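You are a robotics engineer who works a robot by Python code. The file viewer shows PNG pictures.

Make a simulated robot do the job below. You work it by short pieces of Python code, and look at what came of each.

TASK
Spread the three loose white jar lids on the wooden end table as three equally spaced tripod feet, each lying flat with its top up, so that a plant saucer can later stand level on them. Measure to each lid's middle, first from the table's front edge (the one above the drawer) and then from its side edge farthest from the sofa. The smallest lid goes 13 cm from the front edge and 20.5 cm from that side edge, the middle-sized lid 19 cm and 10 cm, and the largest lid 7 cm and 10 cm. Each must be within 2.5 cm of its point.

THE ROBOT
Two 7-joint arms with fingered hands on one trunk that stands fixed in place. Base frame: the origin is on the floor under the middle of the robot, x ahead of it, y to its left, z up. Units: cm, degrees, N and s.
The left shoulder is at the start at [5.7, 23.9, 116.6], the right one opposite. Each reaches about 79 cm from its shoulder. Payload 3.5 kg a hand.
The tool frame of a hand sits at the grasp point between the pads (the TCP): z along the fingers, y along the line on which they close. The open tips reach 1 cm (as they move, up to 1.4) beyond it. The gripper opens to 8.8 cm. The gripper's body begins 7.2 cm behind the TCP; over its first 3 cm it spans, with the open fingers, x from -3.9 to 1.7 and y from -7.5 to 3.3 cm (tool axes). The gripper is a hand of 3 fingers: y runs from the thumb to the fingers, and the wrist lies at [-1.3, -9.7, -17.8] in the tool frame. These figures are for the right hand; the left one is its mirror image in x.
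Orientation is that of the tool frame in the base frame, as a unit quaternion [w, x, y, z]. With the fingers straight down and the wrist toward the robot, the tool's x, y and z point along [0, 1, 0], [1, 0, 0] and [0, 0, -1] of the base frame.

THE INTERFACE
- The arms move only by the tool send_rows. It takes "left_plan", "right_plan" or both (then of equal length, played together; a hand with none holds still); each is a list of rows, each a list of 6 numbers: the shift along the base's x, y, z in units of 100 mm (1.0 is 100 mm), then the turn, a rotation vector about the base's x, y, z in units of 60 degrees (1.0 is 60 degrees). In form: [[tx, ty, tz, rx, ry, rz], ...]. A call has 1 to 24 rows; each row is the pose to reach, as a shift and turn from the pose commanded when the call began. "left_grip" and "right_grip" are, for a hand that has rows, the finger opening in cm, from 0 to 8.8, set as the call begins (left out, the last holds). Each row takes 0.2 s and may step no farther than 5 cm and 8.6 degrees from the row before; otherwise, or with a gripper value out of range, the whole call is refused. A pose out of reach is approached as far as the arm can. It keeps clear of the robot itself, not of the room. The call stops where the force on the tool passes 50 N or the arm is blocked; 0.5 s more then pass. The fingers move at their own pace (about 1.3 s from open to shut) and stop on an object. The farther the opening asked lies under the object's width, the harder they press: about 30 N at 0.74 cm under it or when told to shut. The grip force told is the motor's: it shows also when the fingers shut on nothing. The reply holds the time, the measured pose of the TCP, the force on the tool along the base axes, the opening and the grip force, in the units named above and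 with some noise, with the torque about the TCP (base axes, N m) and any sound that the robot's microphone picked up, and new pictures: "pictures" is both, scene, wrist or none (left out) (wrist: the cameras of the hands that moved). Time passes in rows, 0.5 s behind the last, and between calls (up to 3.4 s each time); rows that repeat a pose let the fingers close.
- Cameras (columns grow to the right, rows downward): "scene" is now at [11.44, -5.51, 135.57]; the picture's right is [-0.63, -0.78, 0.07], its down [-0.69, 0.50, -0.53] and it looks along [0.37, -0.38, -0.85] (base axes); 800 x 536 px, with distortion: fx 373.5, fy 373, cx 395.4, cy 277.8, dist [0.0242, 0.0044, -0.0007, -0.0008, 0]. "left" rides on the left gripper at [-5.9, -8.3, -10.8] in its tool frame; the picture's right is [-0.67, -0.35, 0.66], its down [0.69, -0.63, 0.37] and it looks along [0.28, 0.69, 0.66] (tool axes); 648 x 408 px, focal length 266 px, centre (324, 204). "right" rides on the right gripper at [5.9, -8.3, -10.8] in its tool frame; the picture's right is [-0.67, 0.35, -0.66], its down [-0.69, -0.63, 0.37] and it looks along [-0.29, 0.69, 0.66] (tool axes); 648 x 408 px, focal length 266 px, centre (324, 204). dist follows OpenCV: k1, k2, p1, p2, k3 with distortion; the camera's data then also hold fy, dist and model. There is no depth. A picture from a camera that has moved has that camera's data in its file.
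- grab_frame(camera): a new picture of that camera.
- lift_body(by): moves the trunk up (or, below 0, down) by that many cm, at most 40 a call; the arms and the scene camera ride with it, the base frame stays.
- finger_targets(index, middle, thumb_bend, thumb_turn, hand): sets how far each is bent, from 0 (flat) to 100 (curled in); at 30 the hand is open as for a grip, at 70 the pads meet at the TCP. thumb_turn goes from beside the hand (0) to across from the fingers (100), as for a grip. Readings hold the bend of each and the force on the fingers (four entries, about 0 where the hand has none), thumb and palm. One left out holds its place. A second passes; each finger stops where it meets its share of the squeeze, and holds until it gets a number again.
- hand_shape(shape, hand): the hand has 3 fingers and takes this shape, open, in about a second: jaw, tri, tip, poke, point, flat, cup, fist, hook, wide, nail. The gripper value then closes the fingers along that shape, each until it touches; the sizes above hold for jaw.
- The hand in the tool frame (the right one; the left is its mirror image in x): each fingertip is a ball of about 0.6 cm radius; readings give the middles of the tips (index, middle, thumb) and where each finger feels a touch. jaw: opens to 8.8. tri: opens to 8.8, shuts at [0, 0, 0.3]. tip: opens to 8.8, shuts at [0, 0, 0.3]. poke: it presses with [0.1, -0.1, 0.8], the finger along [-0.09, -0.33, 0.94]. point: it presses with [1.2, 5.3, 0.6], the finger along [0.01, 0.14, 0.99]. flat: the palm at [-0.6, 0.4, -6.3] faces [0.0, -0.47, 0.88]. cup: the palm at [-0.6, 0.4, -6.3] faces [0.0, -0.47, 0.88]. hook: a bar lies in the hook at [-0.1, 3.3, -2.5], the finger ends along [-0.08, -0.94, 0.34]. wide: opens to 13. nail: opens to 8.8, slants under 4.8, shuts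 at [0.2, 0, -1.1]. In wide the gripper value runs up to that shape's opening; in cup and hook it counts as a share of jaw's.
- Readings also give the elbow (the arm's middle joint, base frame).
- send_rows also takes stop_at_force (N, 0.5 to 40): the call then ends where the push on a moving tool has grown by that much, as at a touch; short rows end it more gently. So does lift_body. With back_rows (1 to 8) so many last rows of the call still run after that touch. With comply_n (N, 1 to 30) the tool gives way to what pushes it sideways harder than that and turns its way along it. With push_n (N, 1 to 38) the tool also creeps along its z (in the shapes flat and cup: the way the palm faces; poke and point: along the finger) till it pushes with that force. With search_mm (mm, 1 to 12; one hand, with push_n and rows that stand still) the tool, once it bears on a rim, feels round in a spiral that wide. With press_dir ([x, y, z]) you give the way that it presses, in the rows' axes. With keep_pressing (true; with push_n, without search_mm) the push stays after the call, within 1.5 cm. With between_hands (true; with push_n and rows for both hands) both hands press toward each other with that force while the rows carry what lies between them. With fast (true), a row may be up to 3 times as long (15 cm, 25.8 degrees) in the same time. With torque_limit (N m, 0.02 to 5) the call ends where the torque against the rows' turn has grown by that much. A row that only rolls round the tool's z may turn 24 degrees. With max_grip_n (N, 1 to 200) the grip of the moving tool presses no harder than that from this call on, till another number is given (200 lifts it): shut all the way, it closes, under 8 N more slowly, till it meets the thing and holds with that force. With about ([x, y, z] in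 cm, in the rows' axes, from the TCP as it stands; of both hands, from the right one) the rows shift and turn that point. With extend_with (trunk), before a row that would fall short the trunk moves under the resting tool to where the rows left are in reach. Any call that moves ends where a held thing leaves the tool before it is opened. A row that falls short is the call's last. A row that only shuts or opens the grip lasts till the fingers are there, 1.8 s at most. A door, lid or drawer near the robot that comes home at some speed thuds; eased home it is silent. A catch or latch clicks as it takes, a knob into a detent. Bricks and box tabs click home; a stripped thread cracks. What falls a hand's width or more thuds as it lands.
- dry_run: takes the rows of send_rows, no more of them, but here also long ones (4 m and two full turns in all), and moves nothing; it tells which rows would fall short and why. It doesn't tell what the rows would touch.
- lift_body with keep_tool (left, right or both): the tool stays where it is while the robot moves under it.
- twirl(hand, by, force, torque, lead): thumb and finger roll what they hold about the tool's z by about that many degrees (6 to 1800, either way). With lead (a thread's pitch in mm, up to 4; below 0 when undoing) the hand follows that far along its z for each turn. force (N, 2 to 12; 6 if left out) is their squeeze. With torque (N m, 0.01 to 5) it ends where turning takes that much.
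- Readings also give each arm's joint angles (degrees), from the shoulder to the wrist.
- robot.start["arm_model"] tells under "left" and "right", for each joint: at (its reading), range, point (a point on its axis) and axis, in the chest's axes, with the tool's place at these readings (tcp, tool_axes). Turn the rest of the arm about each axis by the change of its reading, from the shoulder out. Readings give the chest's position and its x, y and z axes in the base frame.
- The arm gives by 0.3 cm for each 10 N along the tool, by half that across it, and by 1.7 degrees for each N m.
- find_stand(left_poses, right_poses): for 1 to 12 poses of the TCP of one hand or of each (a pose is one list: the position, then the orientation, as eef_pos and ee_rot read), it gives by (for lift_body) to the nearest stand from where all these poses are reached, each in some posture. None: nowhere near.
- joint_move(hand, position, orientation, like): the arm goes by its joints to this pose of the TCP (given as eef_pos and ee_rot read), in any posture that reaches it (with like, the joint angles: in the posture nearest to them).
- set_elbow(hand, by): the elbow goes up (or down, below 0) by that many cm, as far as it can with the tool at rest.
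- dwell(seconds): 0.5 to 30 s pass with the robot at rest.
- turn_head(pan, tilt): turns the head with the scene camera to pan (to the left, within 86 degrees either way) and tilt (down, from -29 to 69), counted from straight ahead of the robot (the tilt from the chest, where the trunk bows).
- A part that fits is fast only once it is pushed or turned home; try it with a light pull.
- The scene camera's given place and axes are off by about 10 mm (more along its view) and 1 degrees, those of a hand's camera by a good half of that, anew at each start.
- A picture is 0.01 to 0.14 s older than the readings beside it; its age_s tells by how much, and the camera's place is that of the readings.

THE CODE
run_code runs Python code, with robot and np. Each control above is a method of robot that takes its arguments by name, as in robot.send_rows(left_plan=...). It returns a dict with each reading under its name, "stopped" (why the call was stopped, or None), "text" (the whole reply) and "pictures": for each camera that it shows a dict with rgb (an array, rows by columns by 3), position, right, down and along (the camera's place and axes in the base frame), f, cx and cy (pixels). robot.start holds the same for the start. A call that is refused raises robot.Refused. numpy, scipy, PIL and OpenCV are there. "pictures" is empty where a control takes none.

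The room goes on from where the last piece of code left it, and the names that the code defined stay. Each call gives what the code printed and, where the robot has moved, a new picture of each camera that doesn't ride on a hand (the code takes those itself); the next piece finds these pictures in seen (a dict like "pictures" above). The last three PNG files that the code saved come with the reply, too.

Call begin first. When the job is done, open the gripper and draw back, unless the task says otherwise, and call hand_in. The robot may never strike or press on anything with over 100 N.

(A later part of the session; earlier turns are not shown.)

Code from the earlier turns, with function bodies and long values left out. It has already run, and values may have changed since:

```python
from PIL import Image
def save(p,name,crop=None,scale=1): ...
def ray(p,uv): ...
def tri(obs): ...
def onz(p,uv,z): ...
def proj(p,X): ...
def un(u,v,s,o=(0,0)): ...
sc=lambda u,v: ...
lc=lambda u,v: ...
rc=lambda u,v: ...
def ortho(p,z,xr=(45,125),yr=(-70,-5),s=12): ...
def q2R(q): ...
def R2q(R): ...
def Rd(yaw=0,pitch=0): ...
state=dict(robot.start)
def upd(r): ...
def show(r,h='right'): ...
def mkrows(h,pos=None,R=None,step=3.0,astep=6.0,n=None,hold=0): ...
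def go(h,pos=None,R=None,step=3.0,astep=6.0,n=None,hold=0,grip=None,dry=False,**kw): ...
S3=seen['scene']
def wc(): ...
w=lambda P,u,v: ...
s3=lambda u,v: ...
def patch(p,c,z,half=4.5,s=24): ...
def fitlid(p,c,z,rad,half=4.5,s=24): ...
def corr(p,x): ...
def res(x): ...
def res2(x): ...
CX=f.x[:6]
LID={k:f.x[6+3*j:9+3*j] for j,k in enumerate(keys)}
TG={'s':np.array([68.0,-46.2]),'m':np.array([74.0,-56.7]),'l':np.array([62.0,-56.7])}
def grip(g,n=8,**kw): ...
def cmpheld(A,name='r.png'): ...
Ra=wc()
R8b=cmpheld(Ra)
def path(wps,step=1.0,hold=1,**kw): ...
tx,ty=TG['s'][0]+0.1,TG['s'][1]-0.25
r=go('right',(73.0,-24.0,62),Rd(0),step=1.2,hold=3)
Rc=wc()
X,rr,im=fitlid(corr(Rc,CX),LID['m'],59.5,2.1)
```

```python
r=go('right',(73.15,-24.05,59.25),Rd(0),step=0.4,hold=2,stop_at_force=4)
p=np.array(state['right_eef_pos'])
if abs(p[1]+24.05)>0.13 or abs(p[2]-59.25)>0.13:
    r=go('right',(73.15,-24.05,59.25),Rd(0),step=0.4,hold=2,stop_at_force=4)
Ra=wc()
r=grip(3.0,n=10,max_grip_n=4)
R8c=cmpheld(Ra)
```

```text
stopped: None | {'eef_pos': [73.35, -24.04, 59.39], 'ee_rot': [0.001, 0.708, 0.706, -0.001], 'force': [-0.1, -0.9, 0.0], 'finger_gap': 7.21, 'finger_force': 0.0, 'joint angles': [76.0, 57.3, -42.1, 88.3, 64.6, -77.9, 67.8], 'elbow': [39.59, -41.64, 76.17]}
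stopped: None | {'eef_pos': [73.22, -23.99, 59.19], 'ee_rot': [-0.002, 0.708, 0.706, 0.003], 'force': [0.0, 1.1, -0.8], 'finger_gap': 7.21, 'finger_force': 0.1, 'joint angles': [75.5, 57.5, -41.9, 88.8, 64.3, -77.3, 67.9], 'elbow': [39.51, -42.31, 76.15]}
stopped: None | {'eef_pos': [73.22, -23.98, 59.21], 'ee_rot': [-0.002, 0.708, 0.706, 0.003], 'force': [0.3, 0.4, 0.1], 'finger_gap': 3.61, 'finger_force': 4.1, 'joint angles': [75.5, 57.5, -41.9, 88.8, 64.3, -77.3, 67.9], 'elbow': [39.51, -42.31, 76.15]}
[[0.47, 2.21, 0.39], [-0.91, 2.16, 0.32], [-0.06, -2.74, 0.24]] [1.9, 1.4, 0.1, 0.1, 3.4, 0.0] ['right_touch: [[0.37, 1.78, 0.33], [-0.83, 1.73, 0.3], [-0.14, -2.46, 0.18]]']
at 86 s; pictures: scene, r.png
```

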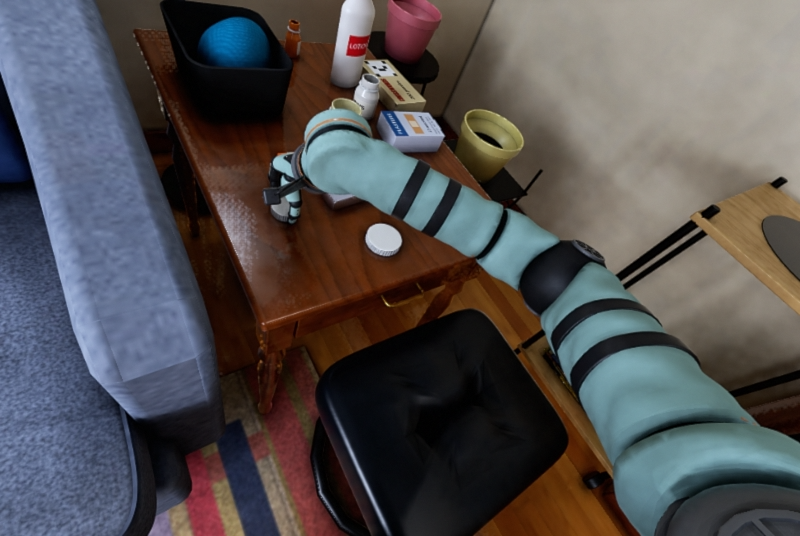

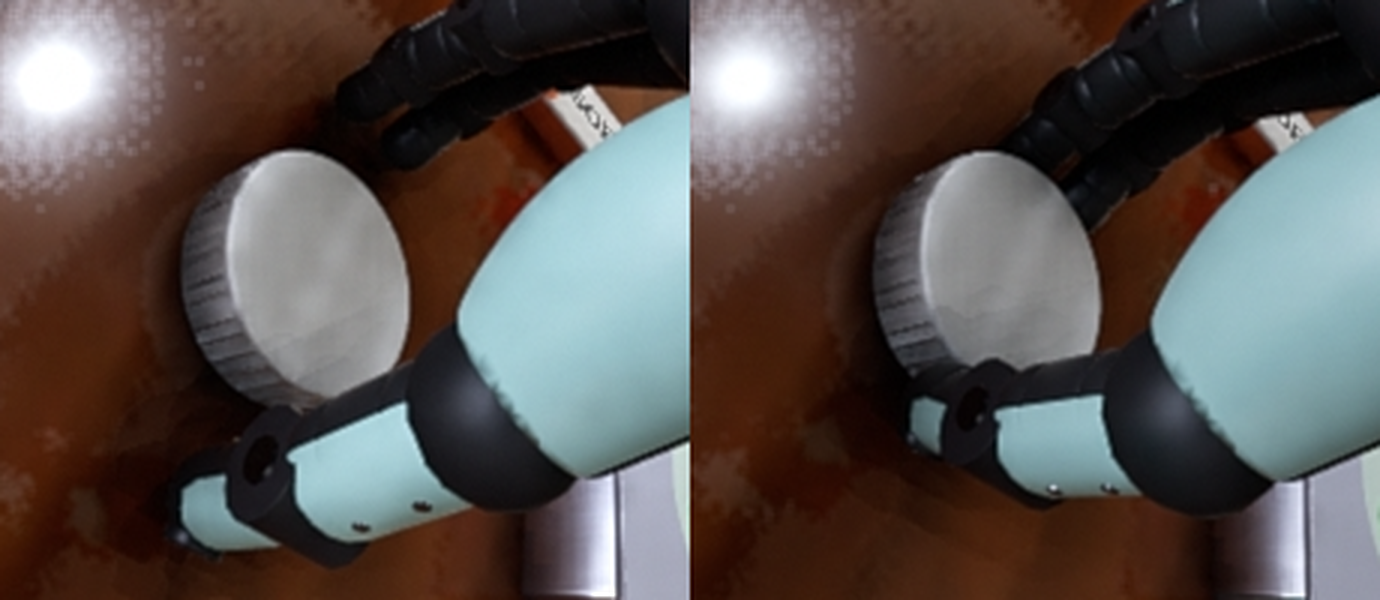

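```python
tx,ty=TG['m'][0]+0.3,TG['m'][1]+0.05
r=path([(73.2,-24,63.5,0.8)],hold=1)
if r['stopped'] is None and sum(r['right_finger forces'])>3:
    r=path([(69,-29,63.5,2),(69,-46,63.5,2.2),(tx,ty,63.0,2)],hold=1)
    if r['stopped'] is None:
        r=go('right',(tx,ty,60.0),Rd(0),step=0.7,hold=1)
B=cmpheld(R8c)
```

```text
stopped: None | {'eef_pos': [73.16, -24.08, 63.55], 'ee_rot': [-0.002, 0.708, 0.706, 0.004], 'force': [0.1, 0.0, -0.4], 'finger_gap': 3.55, 'finger_force': 3.0, 'joint angles': [79.6, 60.7, -41.8, 91.4, 70.4, -82.1, 69.7], 'elbow': [39.99, -42.47, 78.68]}
[[0.47, 2.21, 0.39], [-0.91, 2.16, 0.32], [-0.03, -2.8, 0.32]] [2.1, 1.3, 0.1, 0.1, 3.2, 0.0]
stopped: None | {'eef_pos': [74.31, -56.47, 63.21], 'ee_rot': [-0.002, 0.708, 0.706, 0.003], 'force': [0.3, -0.5, 0.1], 'finger_gap': 3.58, 'finger_force': 3.5, 'joint angles': [78.1, 68.5, -26.4, 36.3, 99.2, -65.5, -5.7], 'elbow': [38.06, -45.89, 81.7]}
[[0.53, 2.25, 0.26], [-0.91, 2.16, 0.32], [0.06, -2.89, 0.31]] [1.6, 1.2, 0.0, 0.1, 2.4, 0.0]
stopped: None | {'eef_pos': [74.3, -56.82, 59.76], 'ee_rot': [-0.002, 0.706, 0.709, -0.001], 'force': [-0.4, -0.2, -0.1], 'finger_gap': 3.57, 'finger_force': 2.8, 'joint angles': [78.6, 64.6, -25.6, 29.1, 98.7, -62.4, -13.1], 'elbow': [38.98, -44.13, 80.31]}
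at 95 s; pictures: scene, r.png
```

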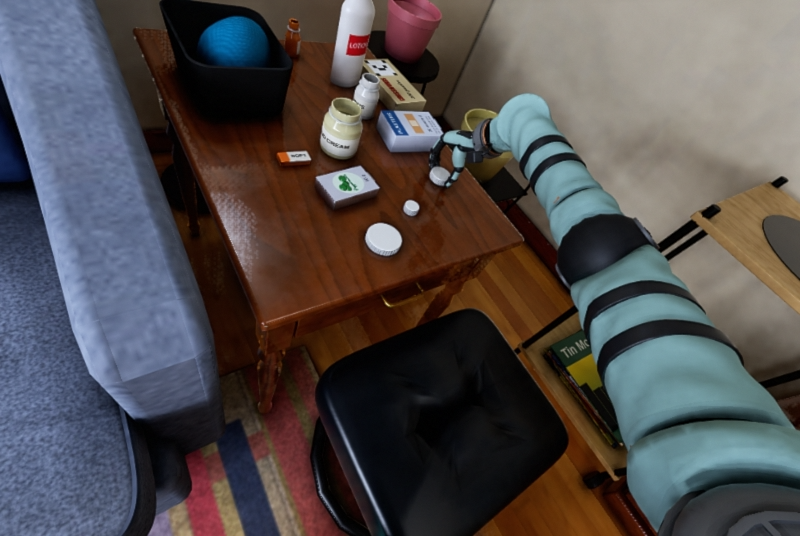

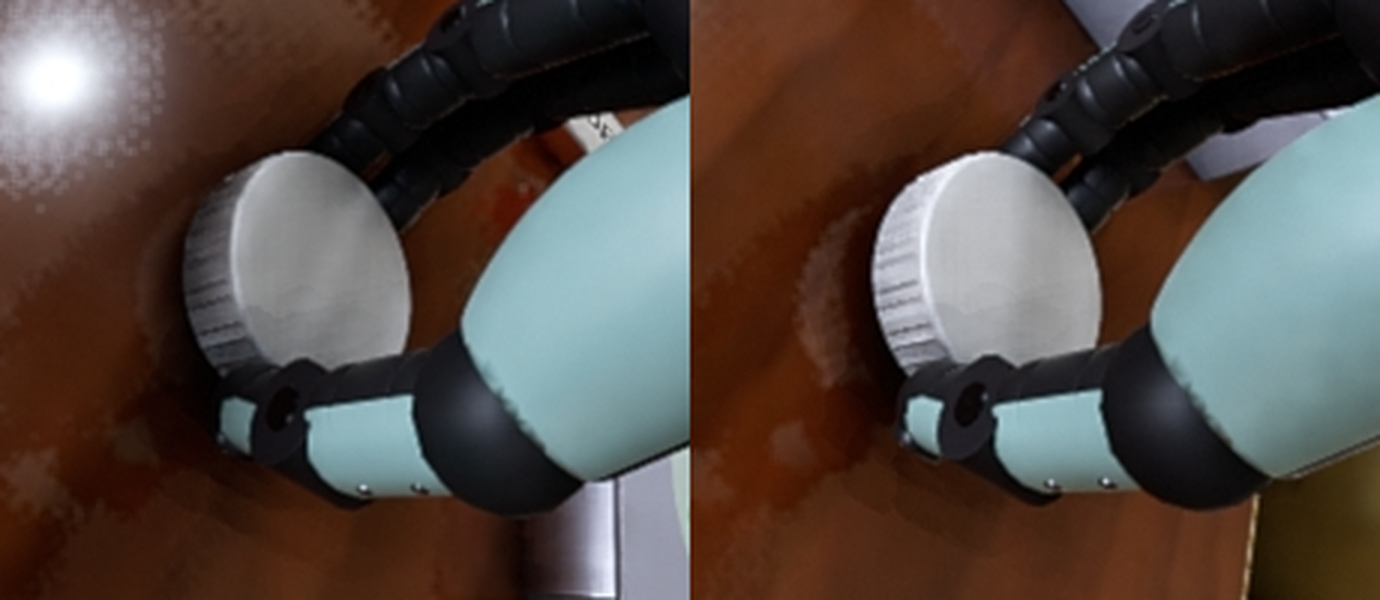

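```python
r=path([(tx,ty,59.3,0.2)],hold=0)
r=grip(6.5,n=5)
r=go('right',(tx-0.2,ty,66),Rd(0),step=1.0,hold=1)
Rb=wc();save(Rb,'r2.png',scale=2)
print(fitlid(corr(Rb,CX),TG['m'],59.5,2.1)[:2])
```

```text
stopped: None | {'eef_pos': [74.23, -56.66, 59.48], 'ee_rot': [-0.002, 0.706, 0.709, -0.001], 'force': [0.1, -0.2, -0.5], 'finger_gap': 3.58, 'finger_force': 3.2, 'joint angles': [77.5, 64.8, -25.6, 30.6, 98.5, -61.9, -12.1], 'elbow': [38.76, -44.6, 80.01]}
[[0.51, 2.12, 0.34], [-0.91, 2.16, 0.32], [-0.01, -2.89, 0.24]] [1.5, 1.4, 0.0, 0.1, 2.6, 0.0]
stopped: None | {'eef_pos': [74.19, -56.6, 59.36], 'ee_rot': [-0.002, 0.706, 0.709, -0.001], 'force': [-0.7, 0.9, 0.1], 'finger_gap': 6.48, 'finger_force': 0.1, 'joint angles': [77.6, 64.7, -25.6, 30.5, 98.5, -61.8, -12.2], 'elbow': [38.76, -44.6, 80.01]}
[[0.43, 3.85, 0.39], [-0.94, 3.82, 0.31], [-0.04, -4.01, 0.24]] [0.0, 0.0, 0.0, 0.0, 0.0, 0.1] []
stopped: None | {'eef_pos': [74.04, -56.56, 66.06], 'ee_rot': [0.0, 0.708, 0.707, 0.0], 'force': [-0.3, 0.1, 0.0], 'finger_gap': 6.48, 'finger_force': 0.0, 'joint angles': [78.8, 70.7, -25.3, 39.6, 98.7, -69.5, -1.9], 'elbow': [37.7, -46.26, 82.16]}
(array([ 74.02425222, -56.41123886,  59.5       ]), np.float64(2.0941852546699904))
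at 100 s; pictures: scene, r2.png
```

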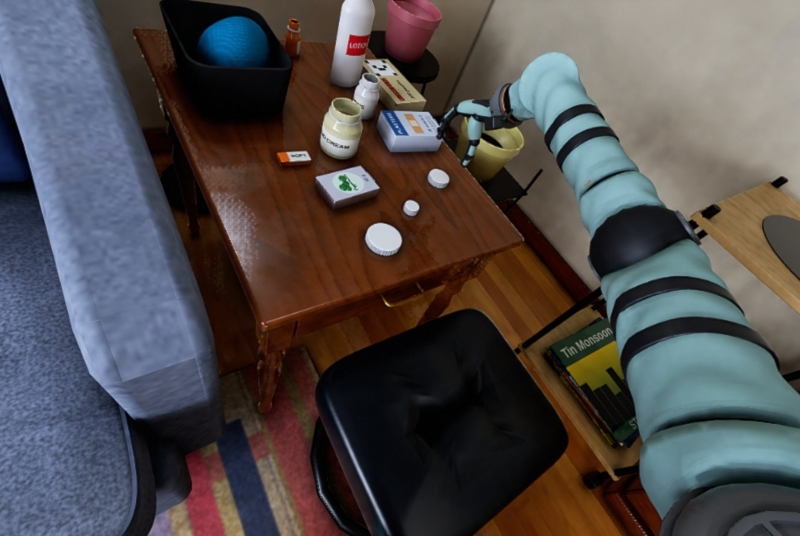

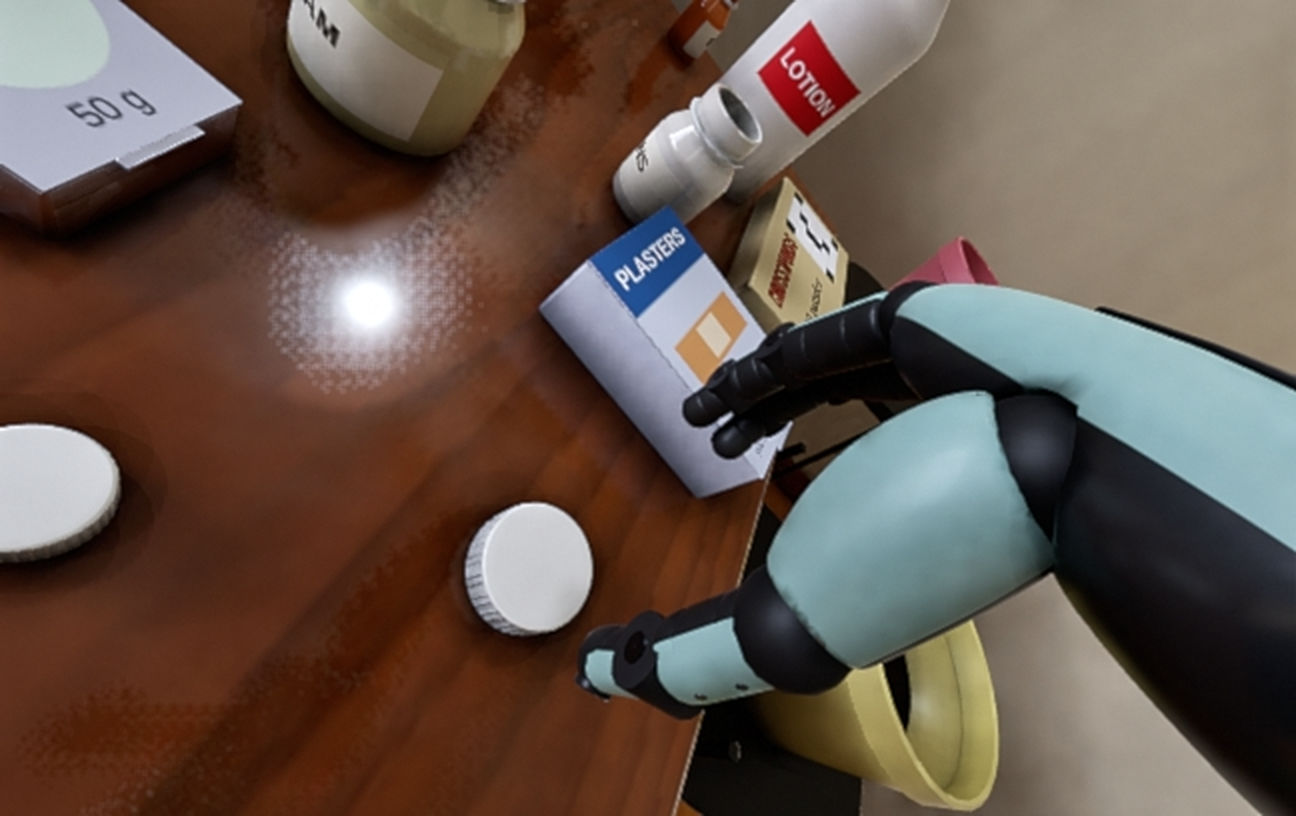

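```python
r=go('right',(63,-37,66),Rd(0),step=2.5,grip=8.8,hold=1)
r=go('right',(63.05,-36.9,62),Rd(0),step=1.0,hold=3)
Rc=wc();save(Rc,'r.png',scale=2)
X,rr,im=fitlid(corr(Rc,CX),LID['l'],59.5,3.0);print(X,rr,state['right_fingertips'])
Image.fromarray(im).resize((648,648)).save('m.png')
```

```text
stopped: None | {'eef_pos': [63.21, -37.13, 65.92], 'ee_rot': [0.001, 0.708, 0.707, -0.001], 'force': [-0.3, -0.7, -0.1], 'finger_gap': 8.3, 'finger_force': 0.1, 'joint angles': [55.4, 92.3, -29.5, 110.2, 80.3, -63.6, 62.0], 'elbow': [28.15, -52.1, 86.85]}
stopped: None | {'eef_pos': [62.89, -36.77, 62.07], 'ee_rot': [0.001, 0.708, 0.707, -0.001], 'force': [-0.6, -0.4, -0.5], 'finger_gap': 8.3, 'finger_force': 0.0, 'joint angles': [52.4, 88.6, -30.9, 109.5, 73.3, -60.9, 63.4], 'elbow': [28.14, -52.13, 84.54]}
[ 63.13432056 -36.9582583   59.5       ] 3.033505802952588 [[0.48, 4.87, 0.16], [-1.04, 5.0, 0.31], [-0.03, -5.07, 0.09]]
at 104 s; pictures: scene, r.png, m.png
```

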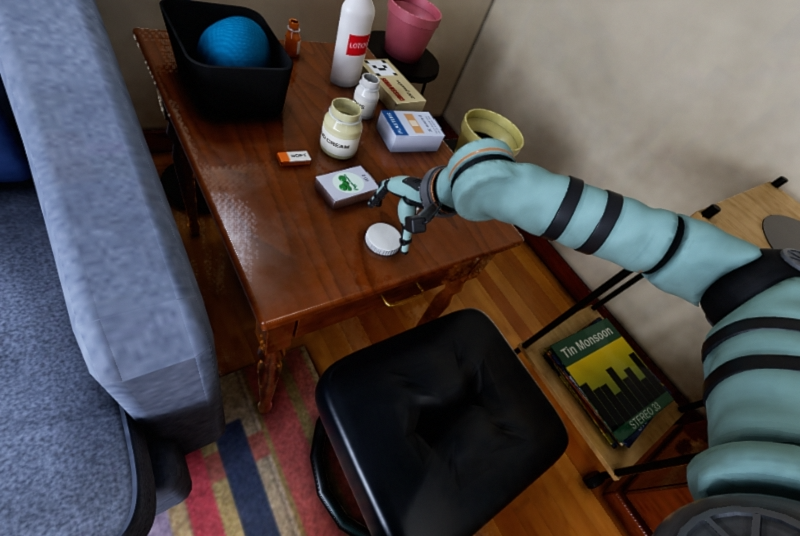

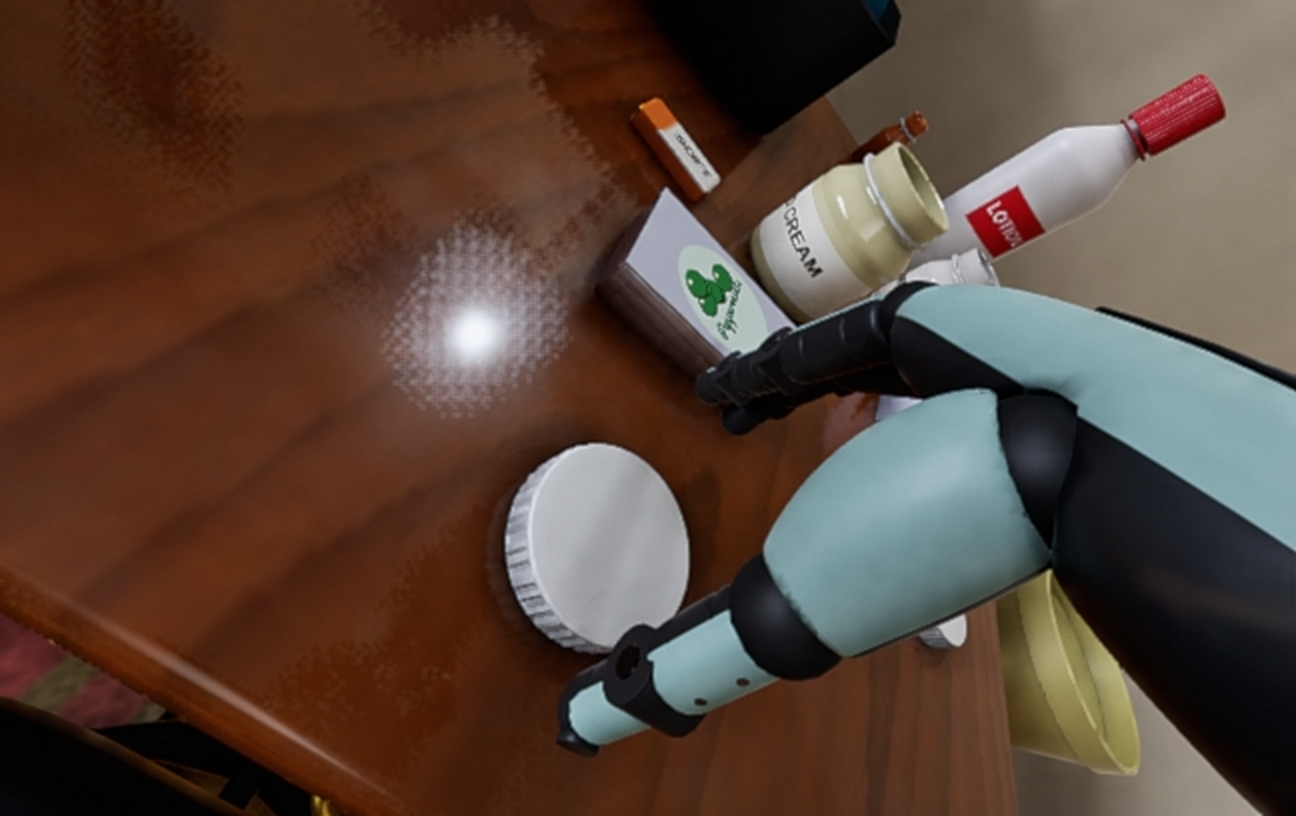

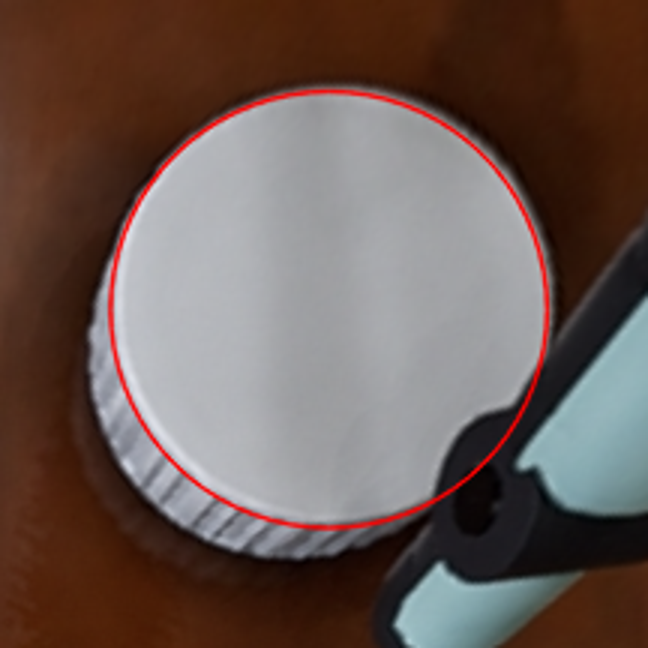

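```python
r=go('right',(63.1,-36.95,59.25),Rd(0),step=0.4,hold=2,stop_at_force=4)
p=np.array(state['right_eef_pos'])
if r['stopped'] is None and (abs(p[1]+36.95)>0.15 or abs(p[2]-59.25)>0.13):
    r=go('right',(63.1,-36.95,59.25),Rd(0),step=0.4,hold=2,stop_at_force=4)
Ra=wc()
r=grip(4.8,n=10,max_grip_n=4.5)
R8d=cmpheld(Ra)
```

```text
stopped: None | {'eef_pos': [63.13, -36.97, 59.13], 'ee_rot': [-0.001, 0.705, 0.709, 0.002], 'force': [-0.6, 0.2, -0.7], 'finger_gap': 8.3, 'finger_force': 0.0, 'joint angles': [50.4, 85.4, -31.9, 106.9, 69.1, -57.7, 61.7], 'elbow': [28.31, -51.63, 82.68]}
stopped: None | {'eef_pos': [63.13, -36.98, 59.15], 'ee_rot': [-0.001, 0.705, 0.709, 0.001], 'force': [0.2, 0.3, 0.3], 'finger_gap': 5.56, 'finger_force': 4.5, 'joint angles': [50.4, 85.4, -31.9, 107.0, 69.1, -57.7, 61.8], 'elbow': [28.31, -51.63, 82.68]}
[[0.49, 3.5, 0.28], [-1.0, 3.52, 0.38], [0.0, -3.18, 0.26]] [2.9, 1.2, 0.1, 0.0, 4.3, 0.0] ['right_touch: [[0.4, 3.1, 0.32], [-0.92, 2.96, 0.32], [-0.08, -2.85, 0.25]]']
at 110 s; pictures: scene, r.png
```

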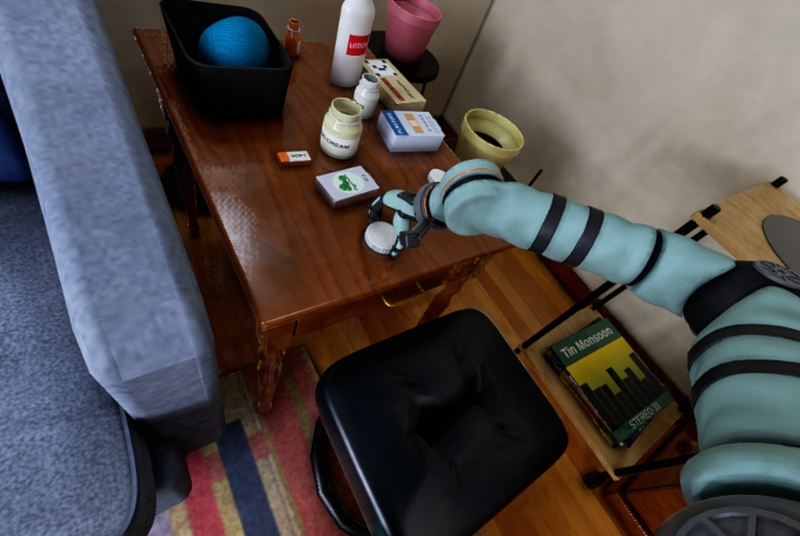

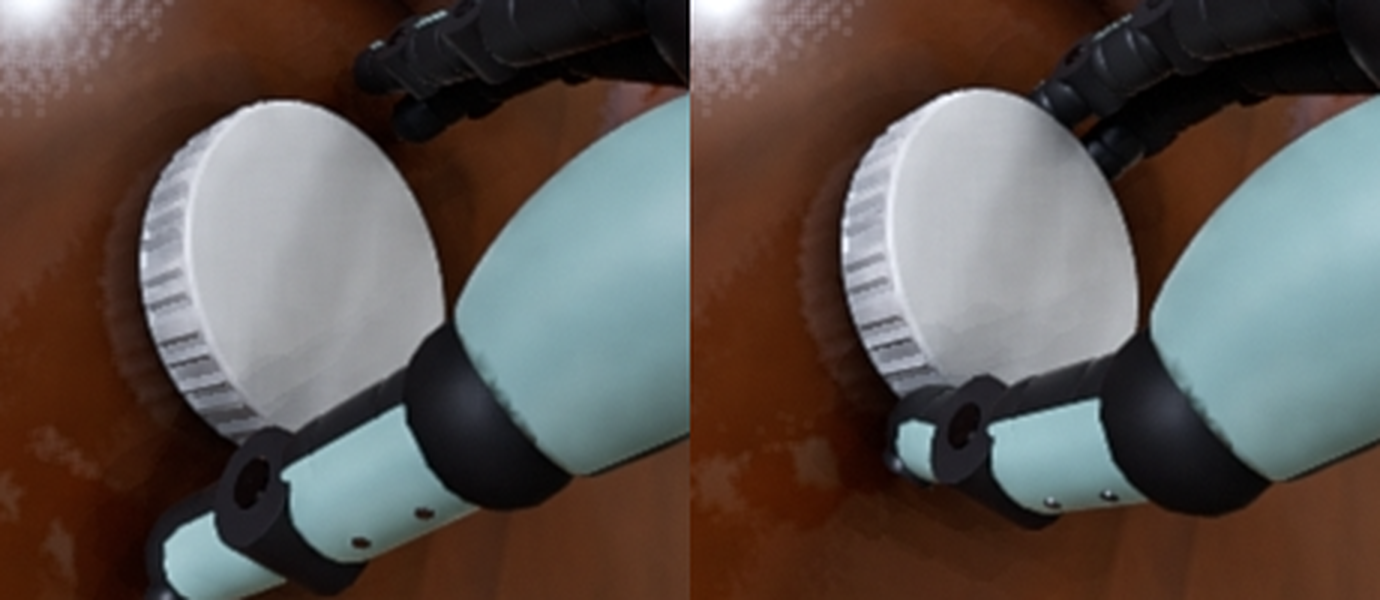

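```python
tx,ty=TG['l'][0]-0.15,TG['l'][1]-0.05
r=path([(63.1,-37,62.0,0.7)],hold=1)
if r['stopped'] is None and sum(r['right_finger forces'])>3:
    r=path([(tx-0.3,-42,62,1.5),(tx,ty,62.0,1.5)],hold=1)
    if r['stopped'] is None:
        r=go('right',(tx,ty,60.0),Rd(0),step=0.6,hold=1)
B=cmpheld(R8d)
```

```text
stopped: None | {'eef_pos': [63.27, -37.04, 62.13], 'ee_rot': [0.0, 0.705, 0.709, 0.001], 'force': [-0.5, 0.3, 0.3], 'finger_gap': 5.56, 'finger_force': 5.2, 'joint angles': [52.2, 88.5, -30.7, 108.5, 73.9, -59.8, 61.6], 'elbow': [28.15, -51.9, 84.5]}
[[0.49, 3.5, 0.28], [-1.0, 3.52, 0.38], [0.0, -3.18, 0.26]] [3.0, 1.2, 0.0, 0.1, 4.2, 0.1]
stopped: None | {'eef_pos': [61.81, -56.74, 61.95], 'ee_rot': [-0.001, 0.705, 0.709, 0.001], 'force': [-0.1, 0.3, 0.3], 'finger_gap': 5.34, 'finger_force': 4.5, 'joint angles': [35.8, 97.5, -24.2, 78.5, 115.0, -39.7, 2.3], 'elbow': [24.81, -52.55, 87.89]}
[[0.5, 3.33, 0.24], [-0.86, 3.4, 0.33], [-0.01, -3.31, 0.17]] [2.5, 1.9, 0.0, 0.1, 4.0, 0.0]
stopped: None | {'eef_pos': [61.69, -56.65, 60.02], 'ee_rot': [-0.002, 0.708, 0.706, 0.003], 'force': [0.5, -0.5, 0.4], 'finger_gap': 5.33, 'finger_force': 4.6, 'joint angles': [36.3, 95.0, -25.2, 77.7, 111.9, -38.5, 3.0], 'elbow': [24.75, -53.42, 86.52]}
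at 116 s; pictures: scene, r.png
```

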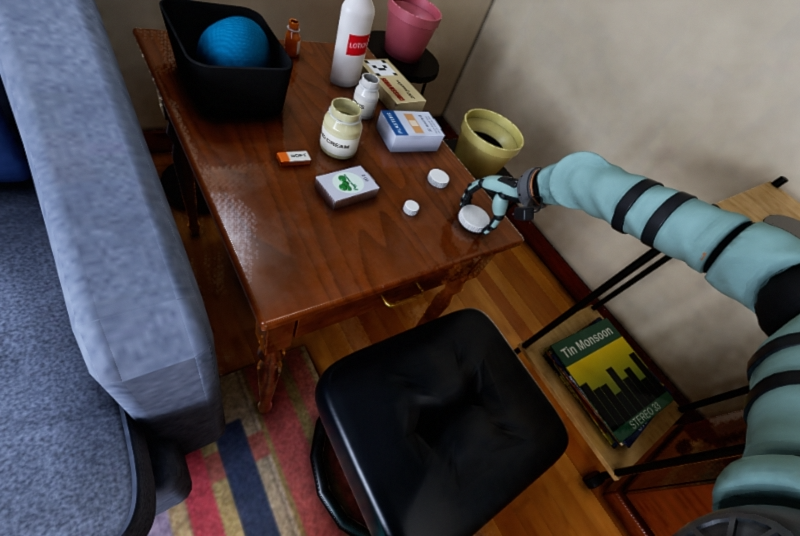

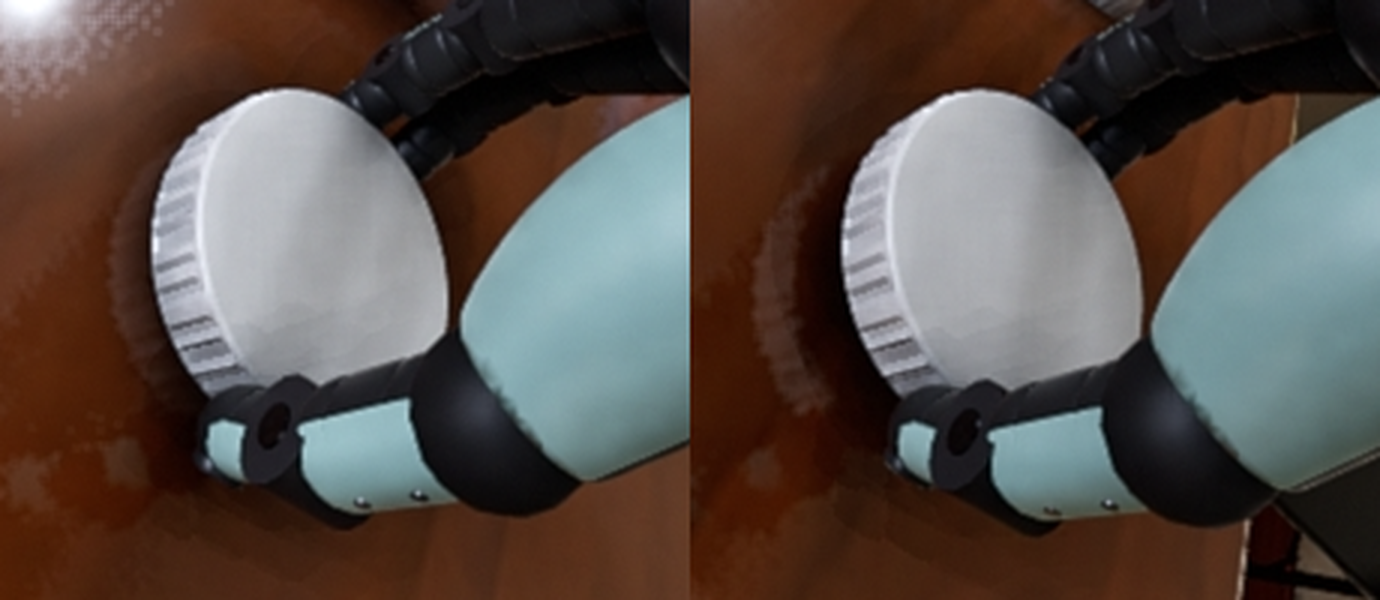

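```python
r=path([(tx+0.1,ty,59.2,0.2)],hold=1)
r=grip(8.8,n=5)
r=go('right',(tx,ty,68),Rd(0),step=1.0,hold=1)
r=go('right',(57,-60,76),Rd(0),step=2.0,hold=3)
Rf=corr(wc(),CX);save(Rf,'r2.png',scale=2)
fin={}
for k,rad in zip('sml',(1.35,2.1,3.0)):
    X,rr,_=fitlid(Rf,TG[k],59.5,rad);fin[k]=X
    print(k,X.round(2),round(rr,2),'front',round(X[0]-55.0,1),'side',round(X[1]+66.7,1))
Image.fromarray(ortho(Rf,58.0,(50,90),(-72,-30),22)).save('o.png')
```

```text
stopped: None | {'eef_pos': [62.1, -56.82, 59.13], 'ee_rot': [-0.003, 0.708, 0.706, 0.003], 'force': [0.0, 0.0, -0.3], 'finger_gap': 5.33, 'finger_force': 4.6, 'joint angles': [39.3, 93.2, -28.5, 75.8, 111.5, -38.1, 1.8], 'elbow': [25.06, -52.96, 86.13]}
[[0.52, 3.53, 0.26], [-0.86, 3.4, 0.33], [-0.01, -3.31, 0.17]] [2.8, 1.6, 0.1, 0.0, 4.3, 0.0]
stopped: None | {'eef_pos': [62.12, -56.83, 59.13], 'ee_rot': [-0.002, 0.709, 0.705, 0.002], 'force': [0.0, 0.1, 0.2], 'finger_gap': 8.78, 'finger_force': 0.1, 'joint angles': [39.3, 93.1, -28.5, 75.7, 111.5, -38.1, 1.8], 'elbow': [25.06, -52.96, 86.13]}
[[0.48, 4.95, 0.15], [-0.91, 5.0, 0.29], [-0.04, -5.1, 0.07]] [0.1, 0.1, 0.1, 0.0, 0.1, 0.0] []
stopped: None | {'eef_pos': [61.95, -56.76, 67.87], 'ee_rot': [0.002, 0.707, 0.708, 0.0], 'force': [0.1, -0.1, 0.8], 'finger_gap': 8.78, 'finger_force': 0.1, 'joint angles': [36.5, 105.4, -24.1, 80.5, 122.7, -42.6, 2.8], 'elbow': [24.45, -52.74, 92.55]}
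stopped: None | {'eef_pos': [56.83, -60.15, 76.08], 'ee_rot': [0.001, 0.707, 0.708, -0.001], 'force': [0.6, -0.5, 0.0], 'finger_gap': 8.78, 'finger_force': 0.0, 'joint angles': [49.7, 124.8, -48.0, 82.3, 157.2, -43.0, -20.0], 'elbow': [21.22, -50.11, 100.88]}
s [ 68.2  -45.78  59.5 ] 1.29 front 13.2 side 20.9
m [ 74.02 -56.52  59.5 ] 2.07 front 19.0 side 10.2
l [ 62.23 -56.7   59.5 ] 2.94 front 7.2 side 10.0
at 124 s; pictures: scene, r2.png, o.png
```

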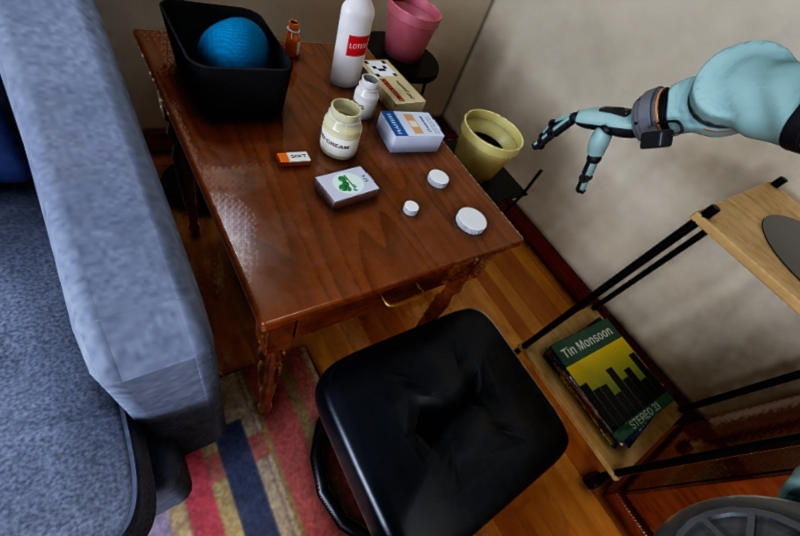

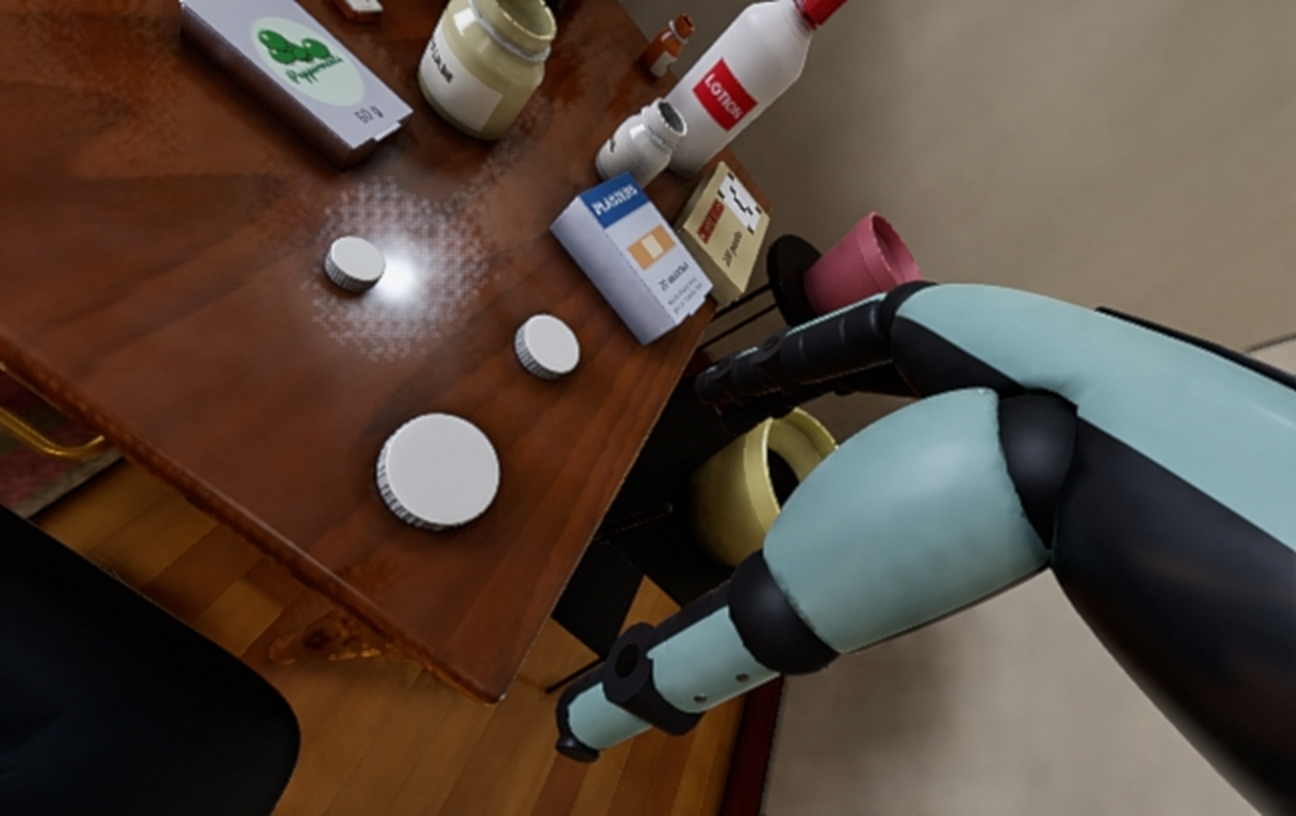

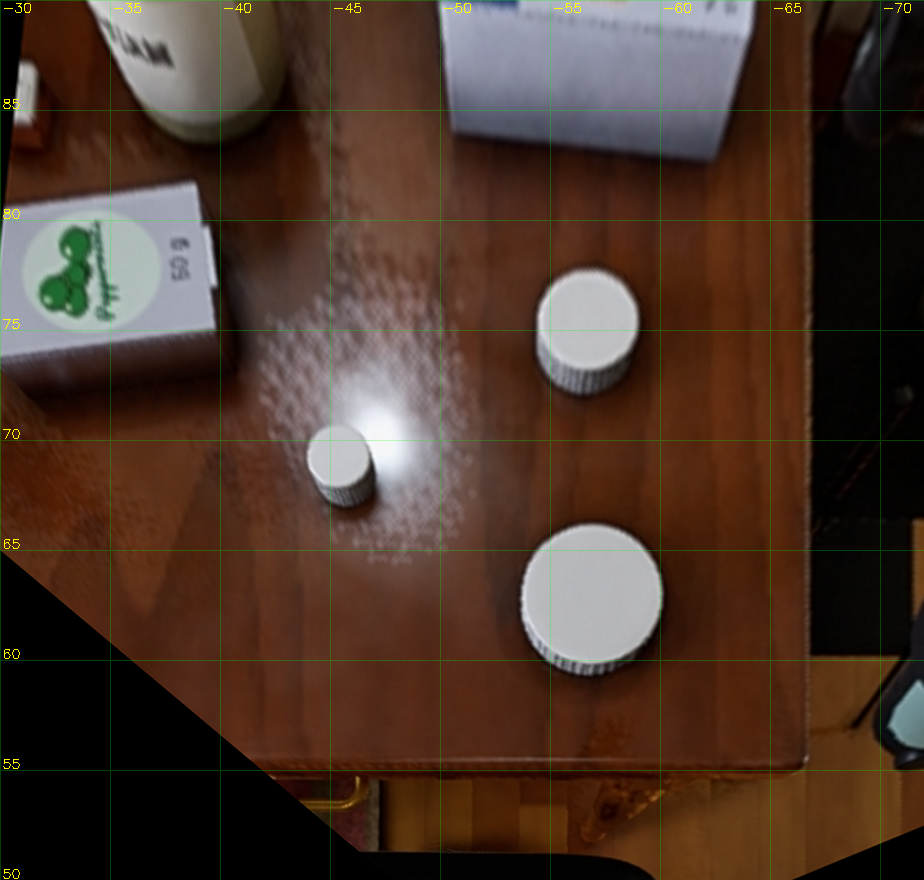

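```python
t=go('right',(48,-52,78),Rd(0),dry=True)['text']
if 'every row' in t: r=go('right',(48,-52,78),Rd(0),step=2,hold=2)
Sf=robot.grab_frame(camera='scene')['pictures']['scene']
a=ortho(S3,58.0,(48,128),(-72,-10),10);b=ortho(Sf,58.0,(48,128),(-72,-10),10)
Image.fromarray(np.hstack([a,b])).save('o.png')
```

```text
every row is in reach
right fingertips at the last pose, as now bent (base frame): [[53.0, -51.3, 77.9], [53.0, -52.7, 77.8], [42.9, -51.8, 78.0]]
stopped: None | {'eef_pos': [47.8, -51.79, 78.12], 'ee_rot': [0.002, 0.707, 0.708, -0.001], 'force': [0.5, -0.2, 0.1], 'finger_gap': 8.78, 'finger_force': 0.1, 'joint angles': [80.7, 142.9, -71.6, 115.4, 137.2, -37.6, -2.0], 'elbow': [11.24, -47.37, 104.15]}
at 126 s; pictures: scene, o.png
```

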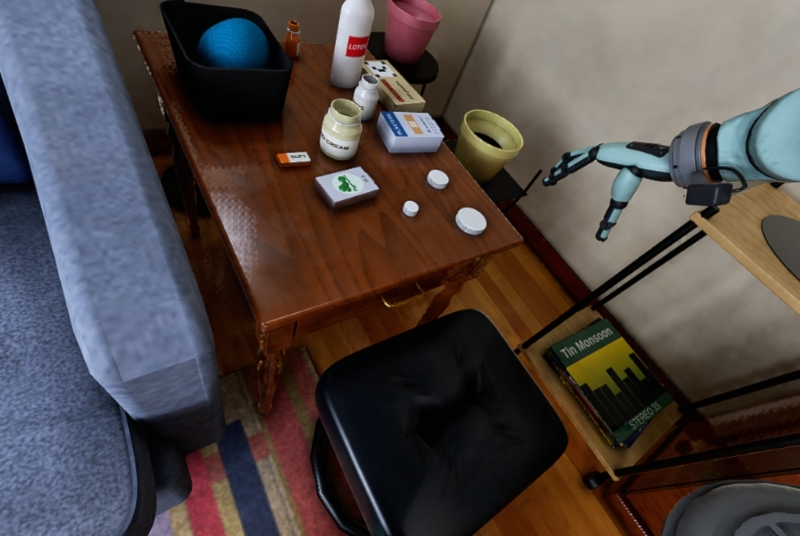

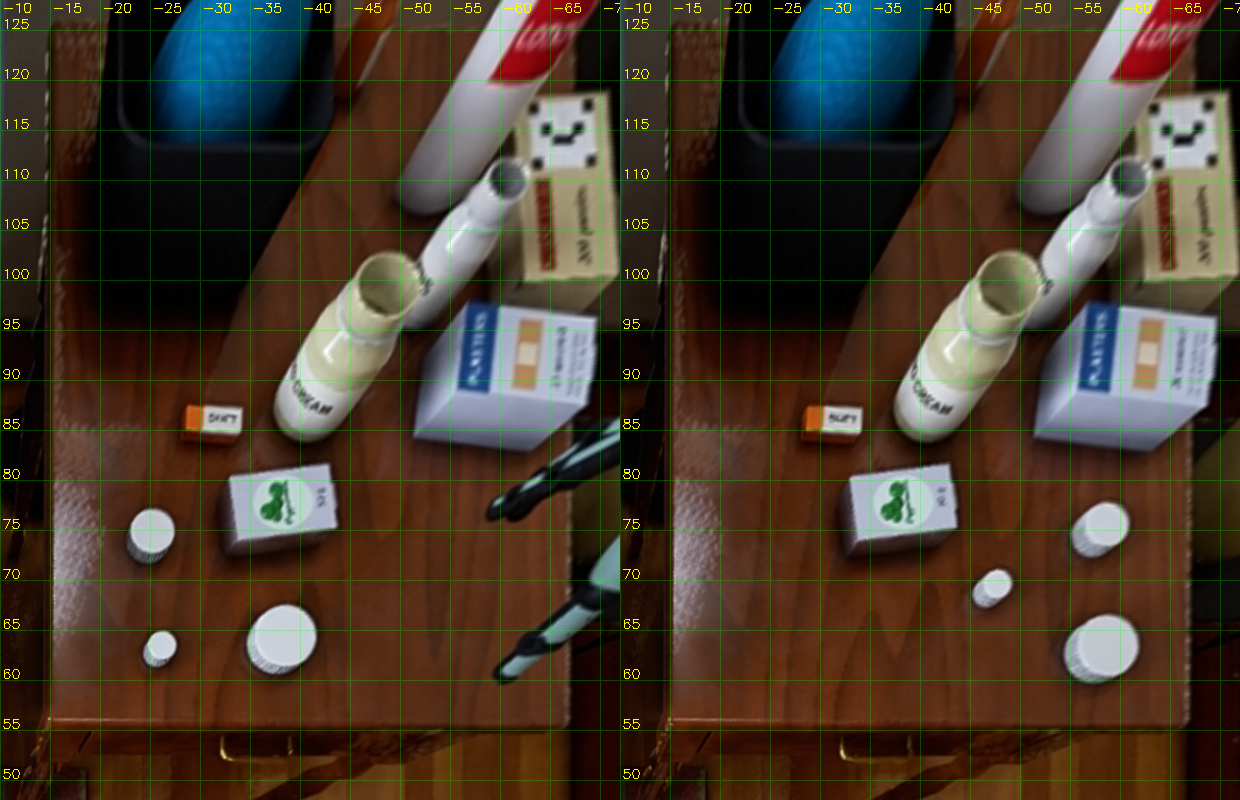

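Request:
hand_in()

```text
Handed in.
```

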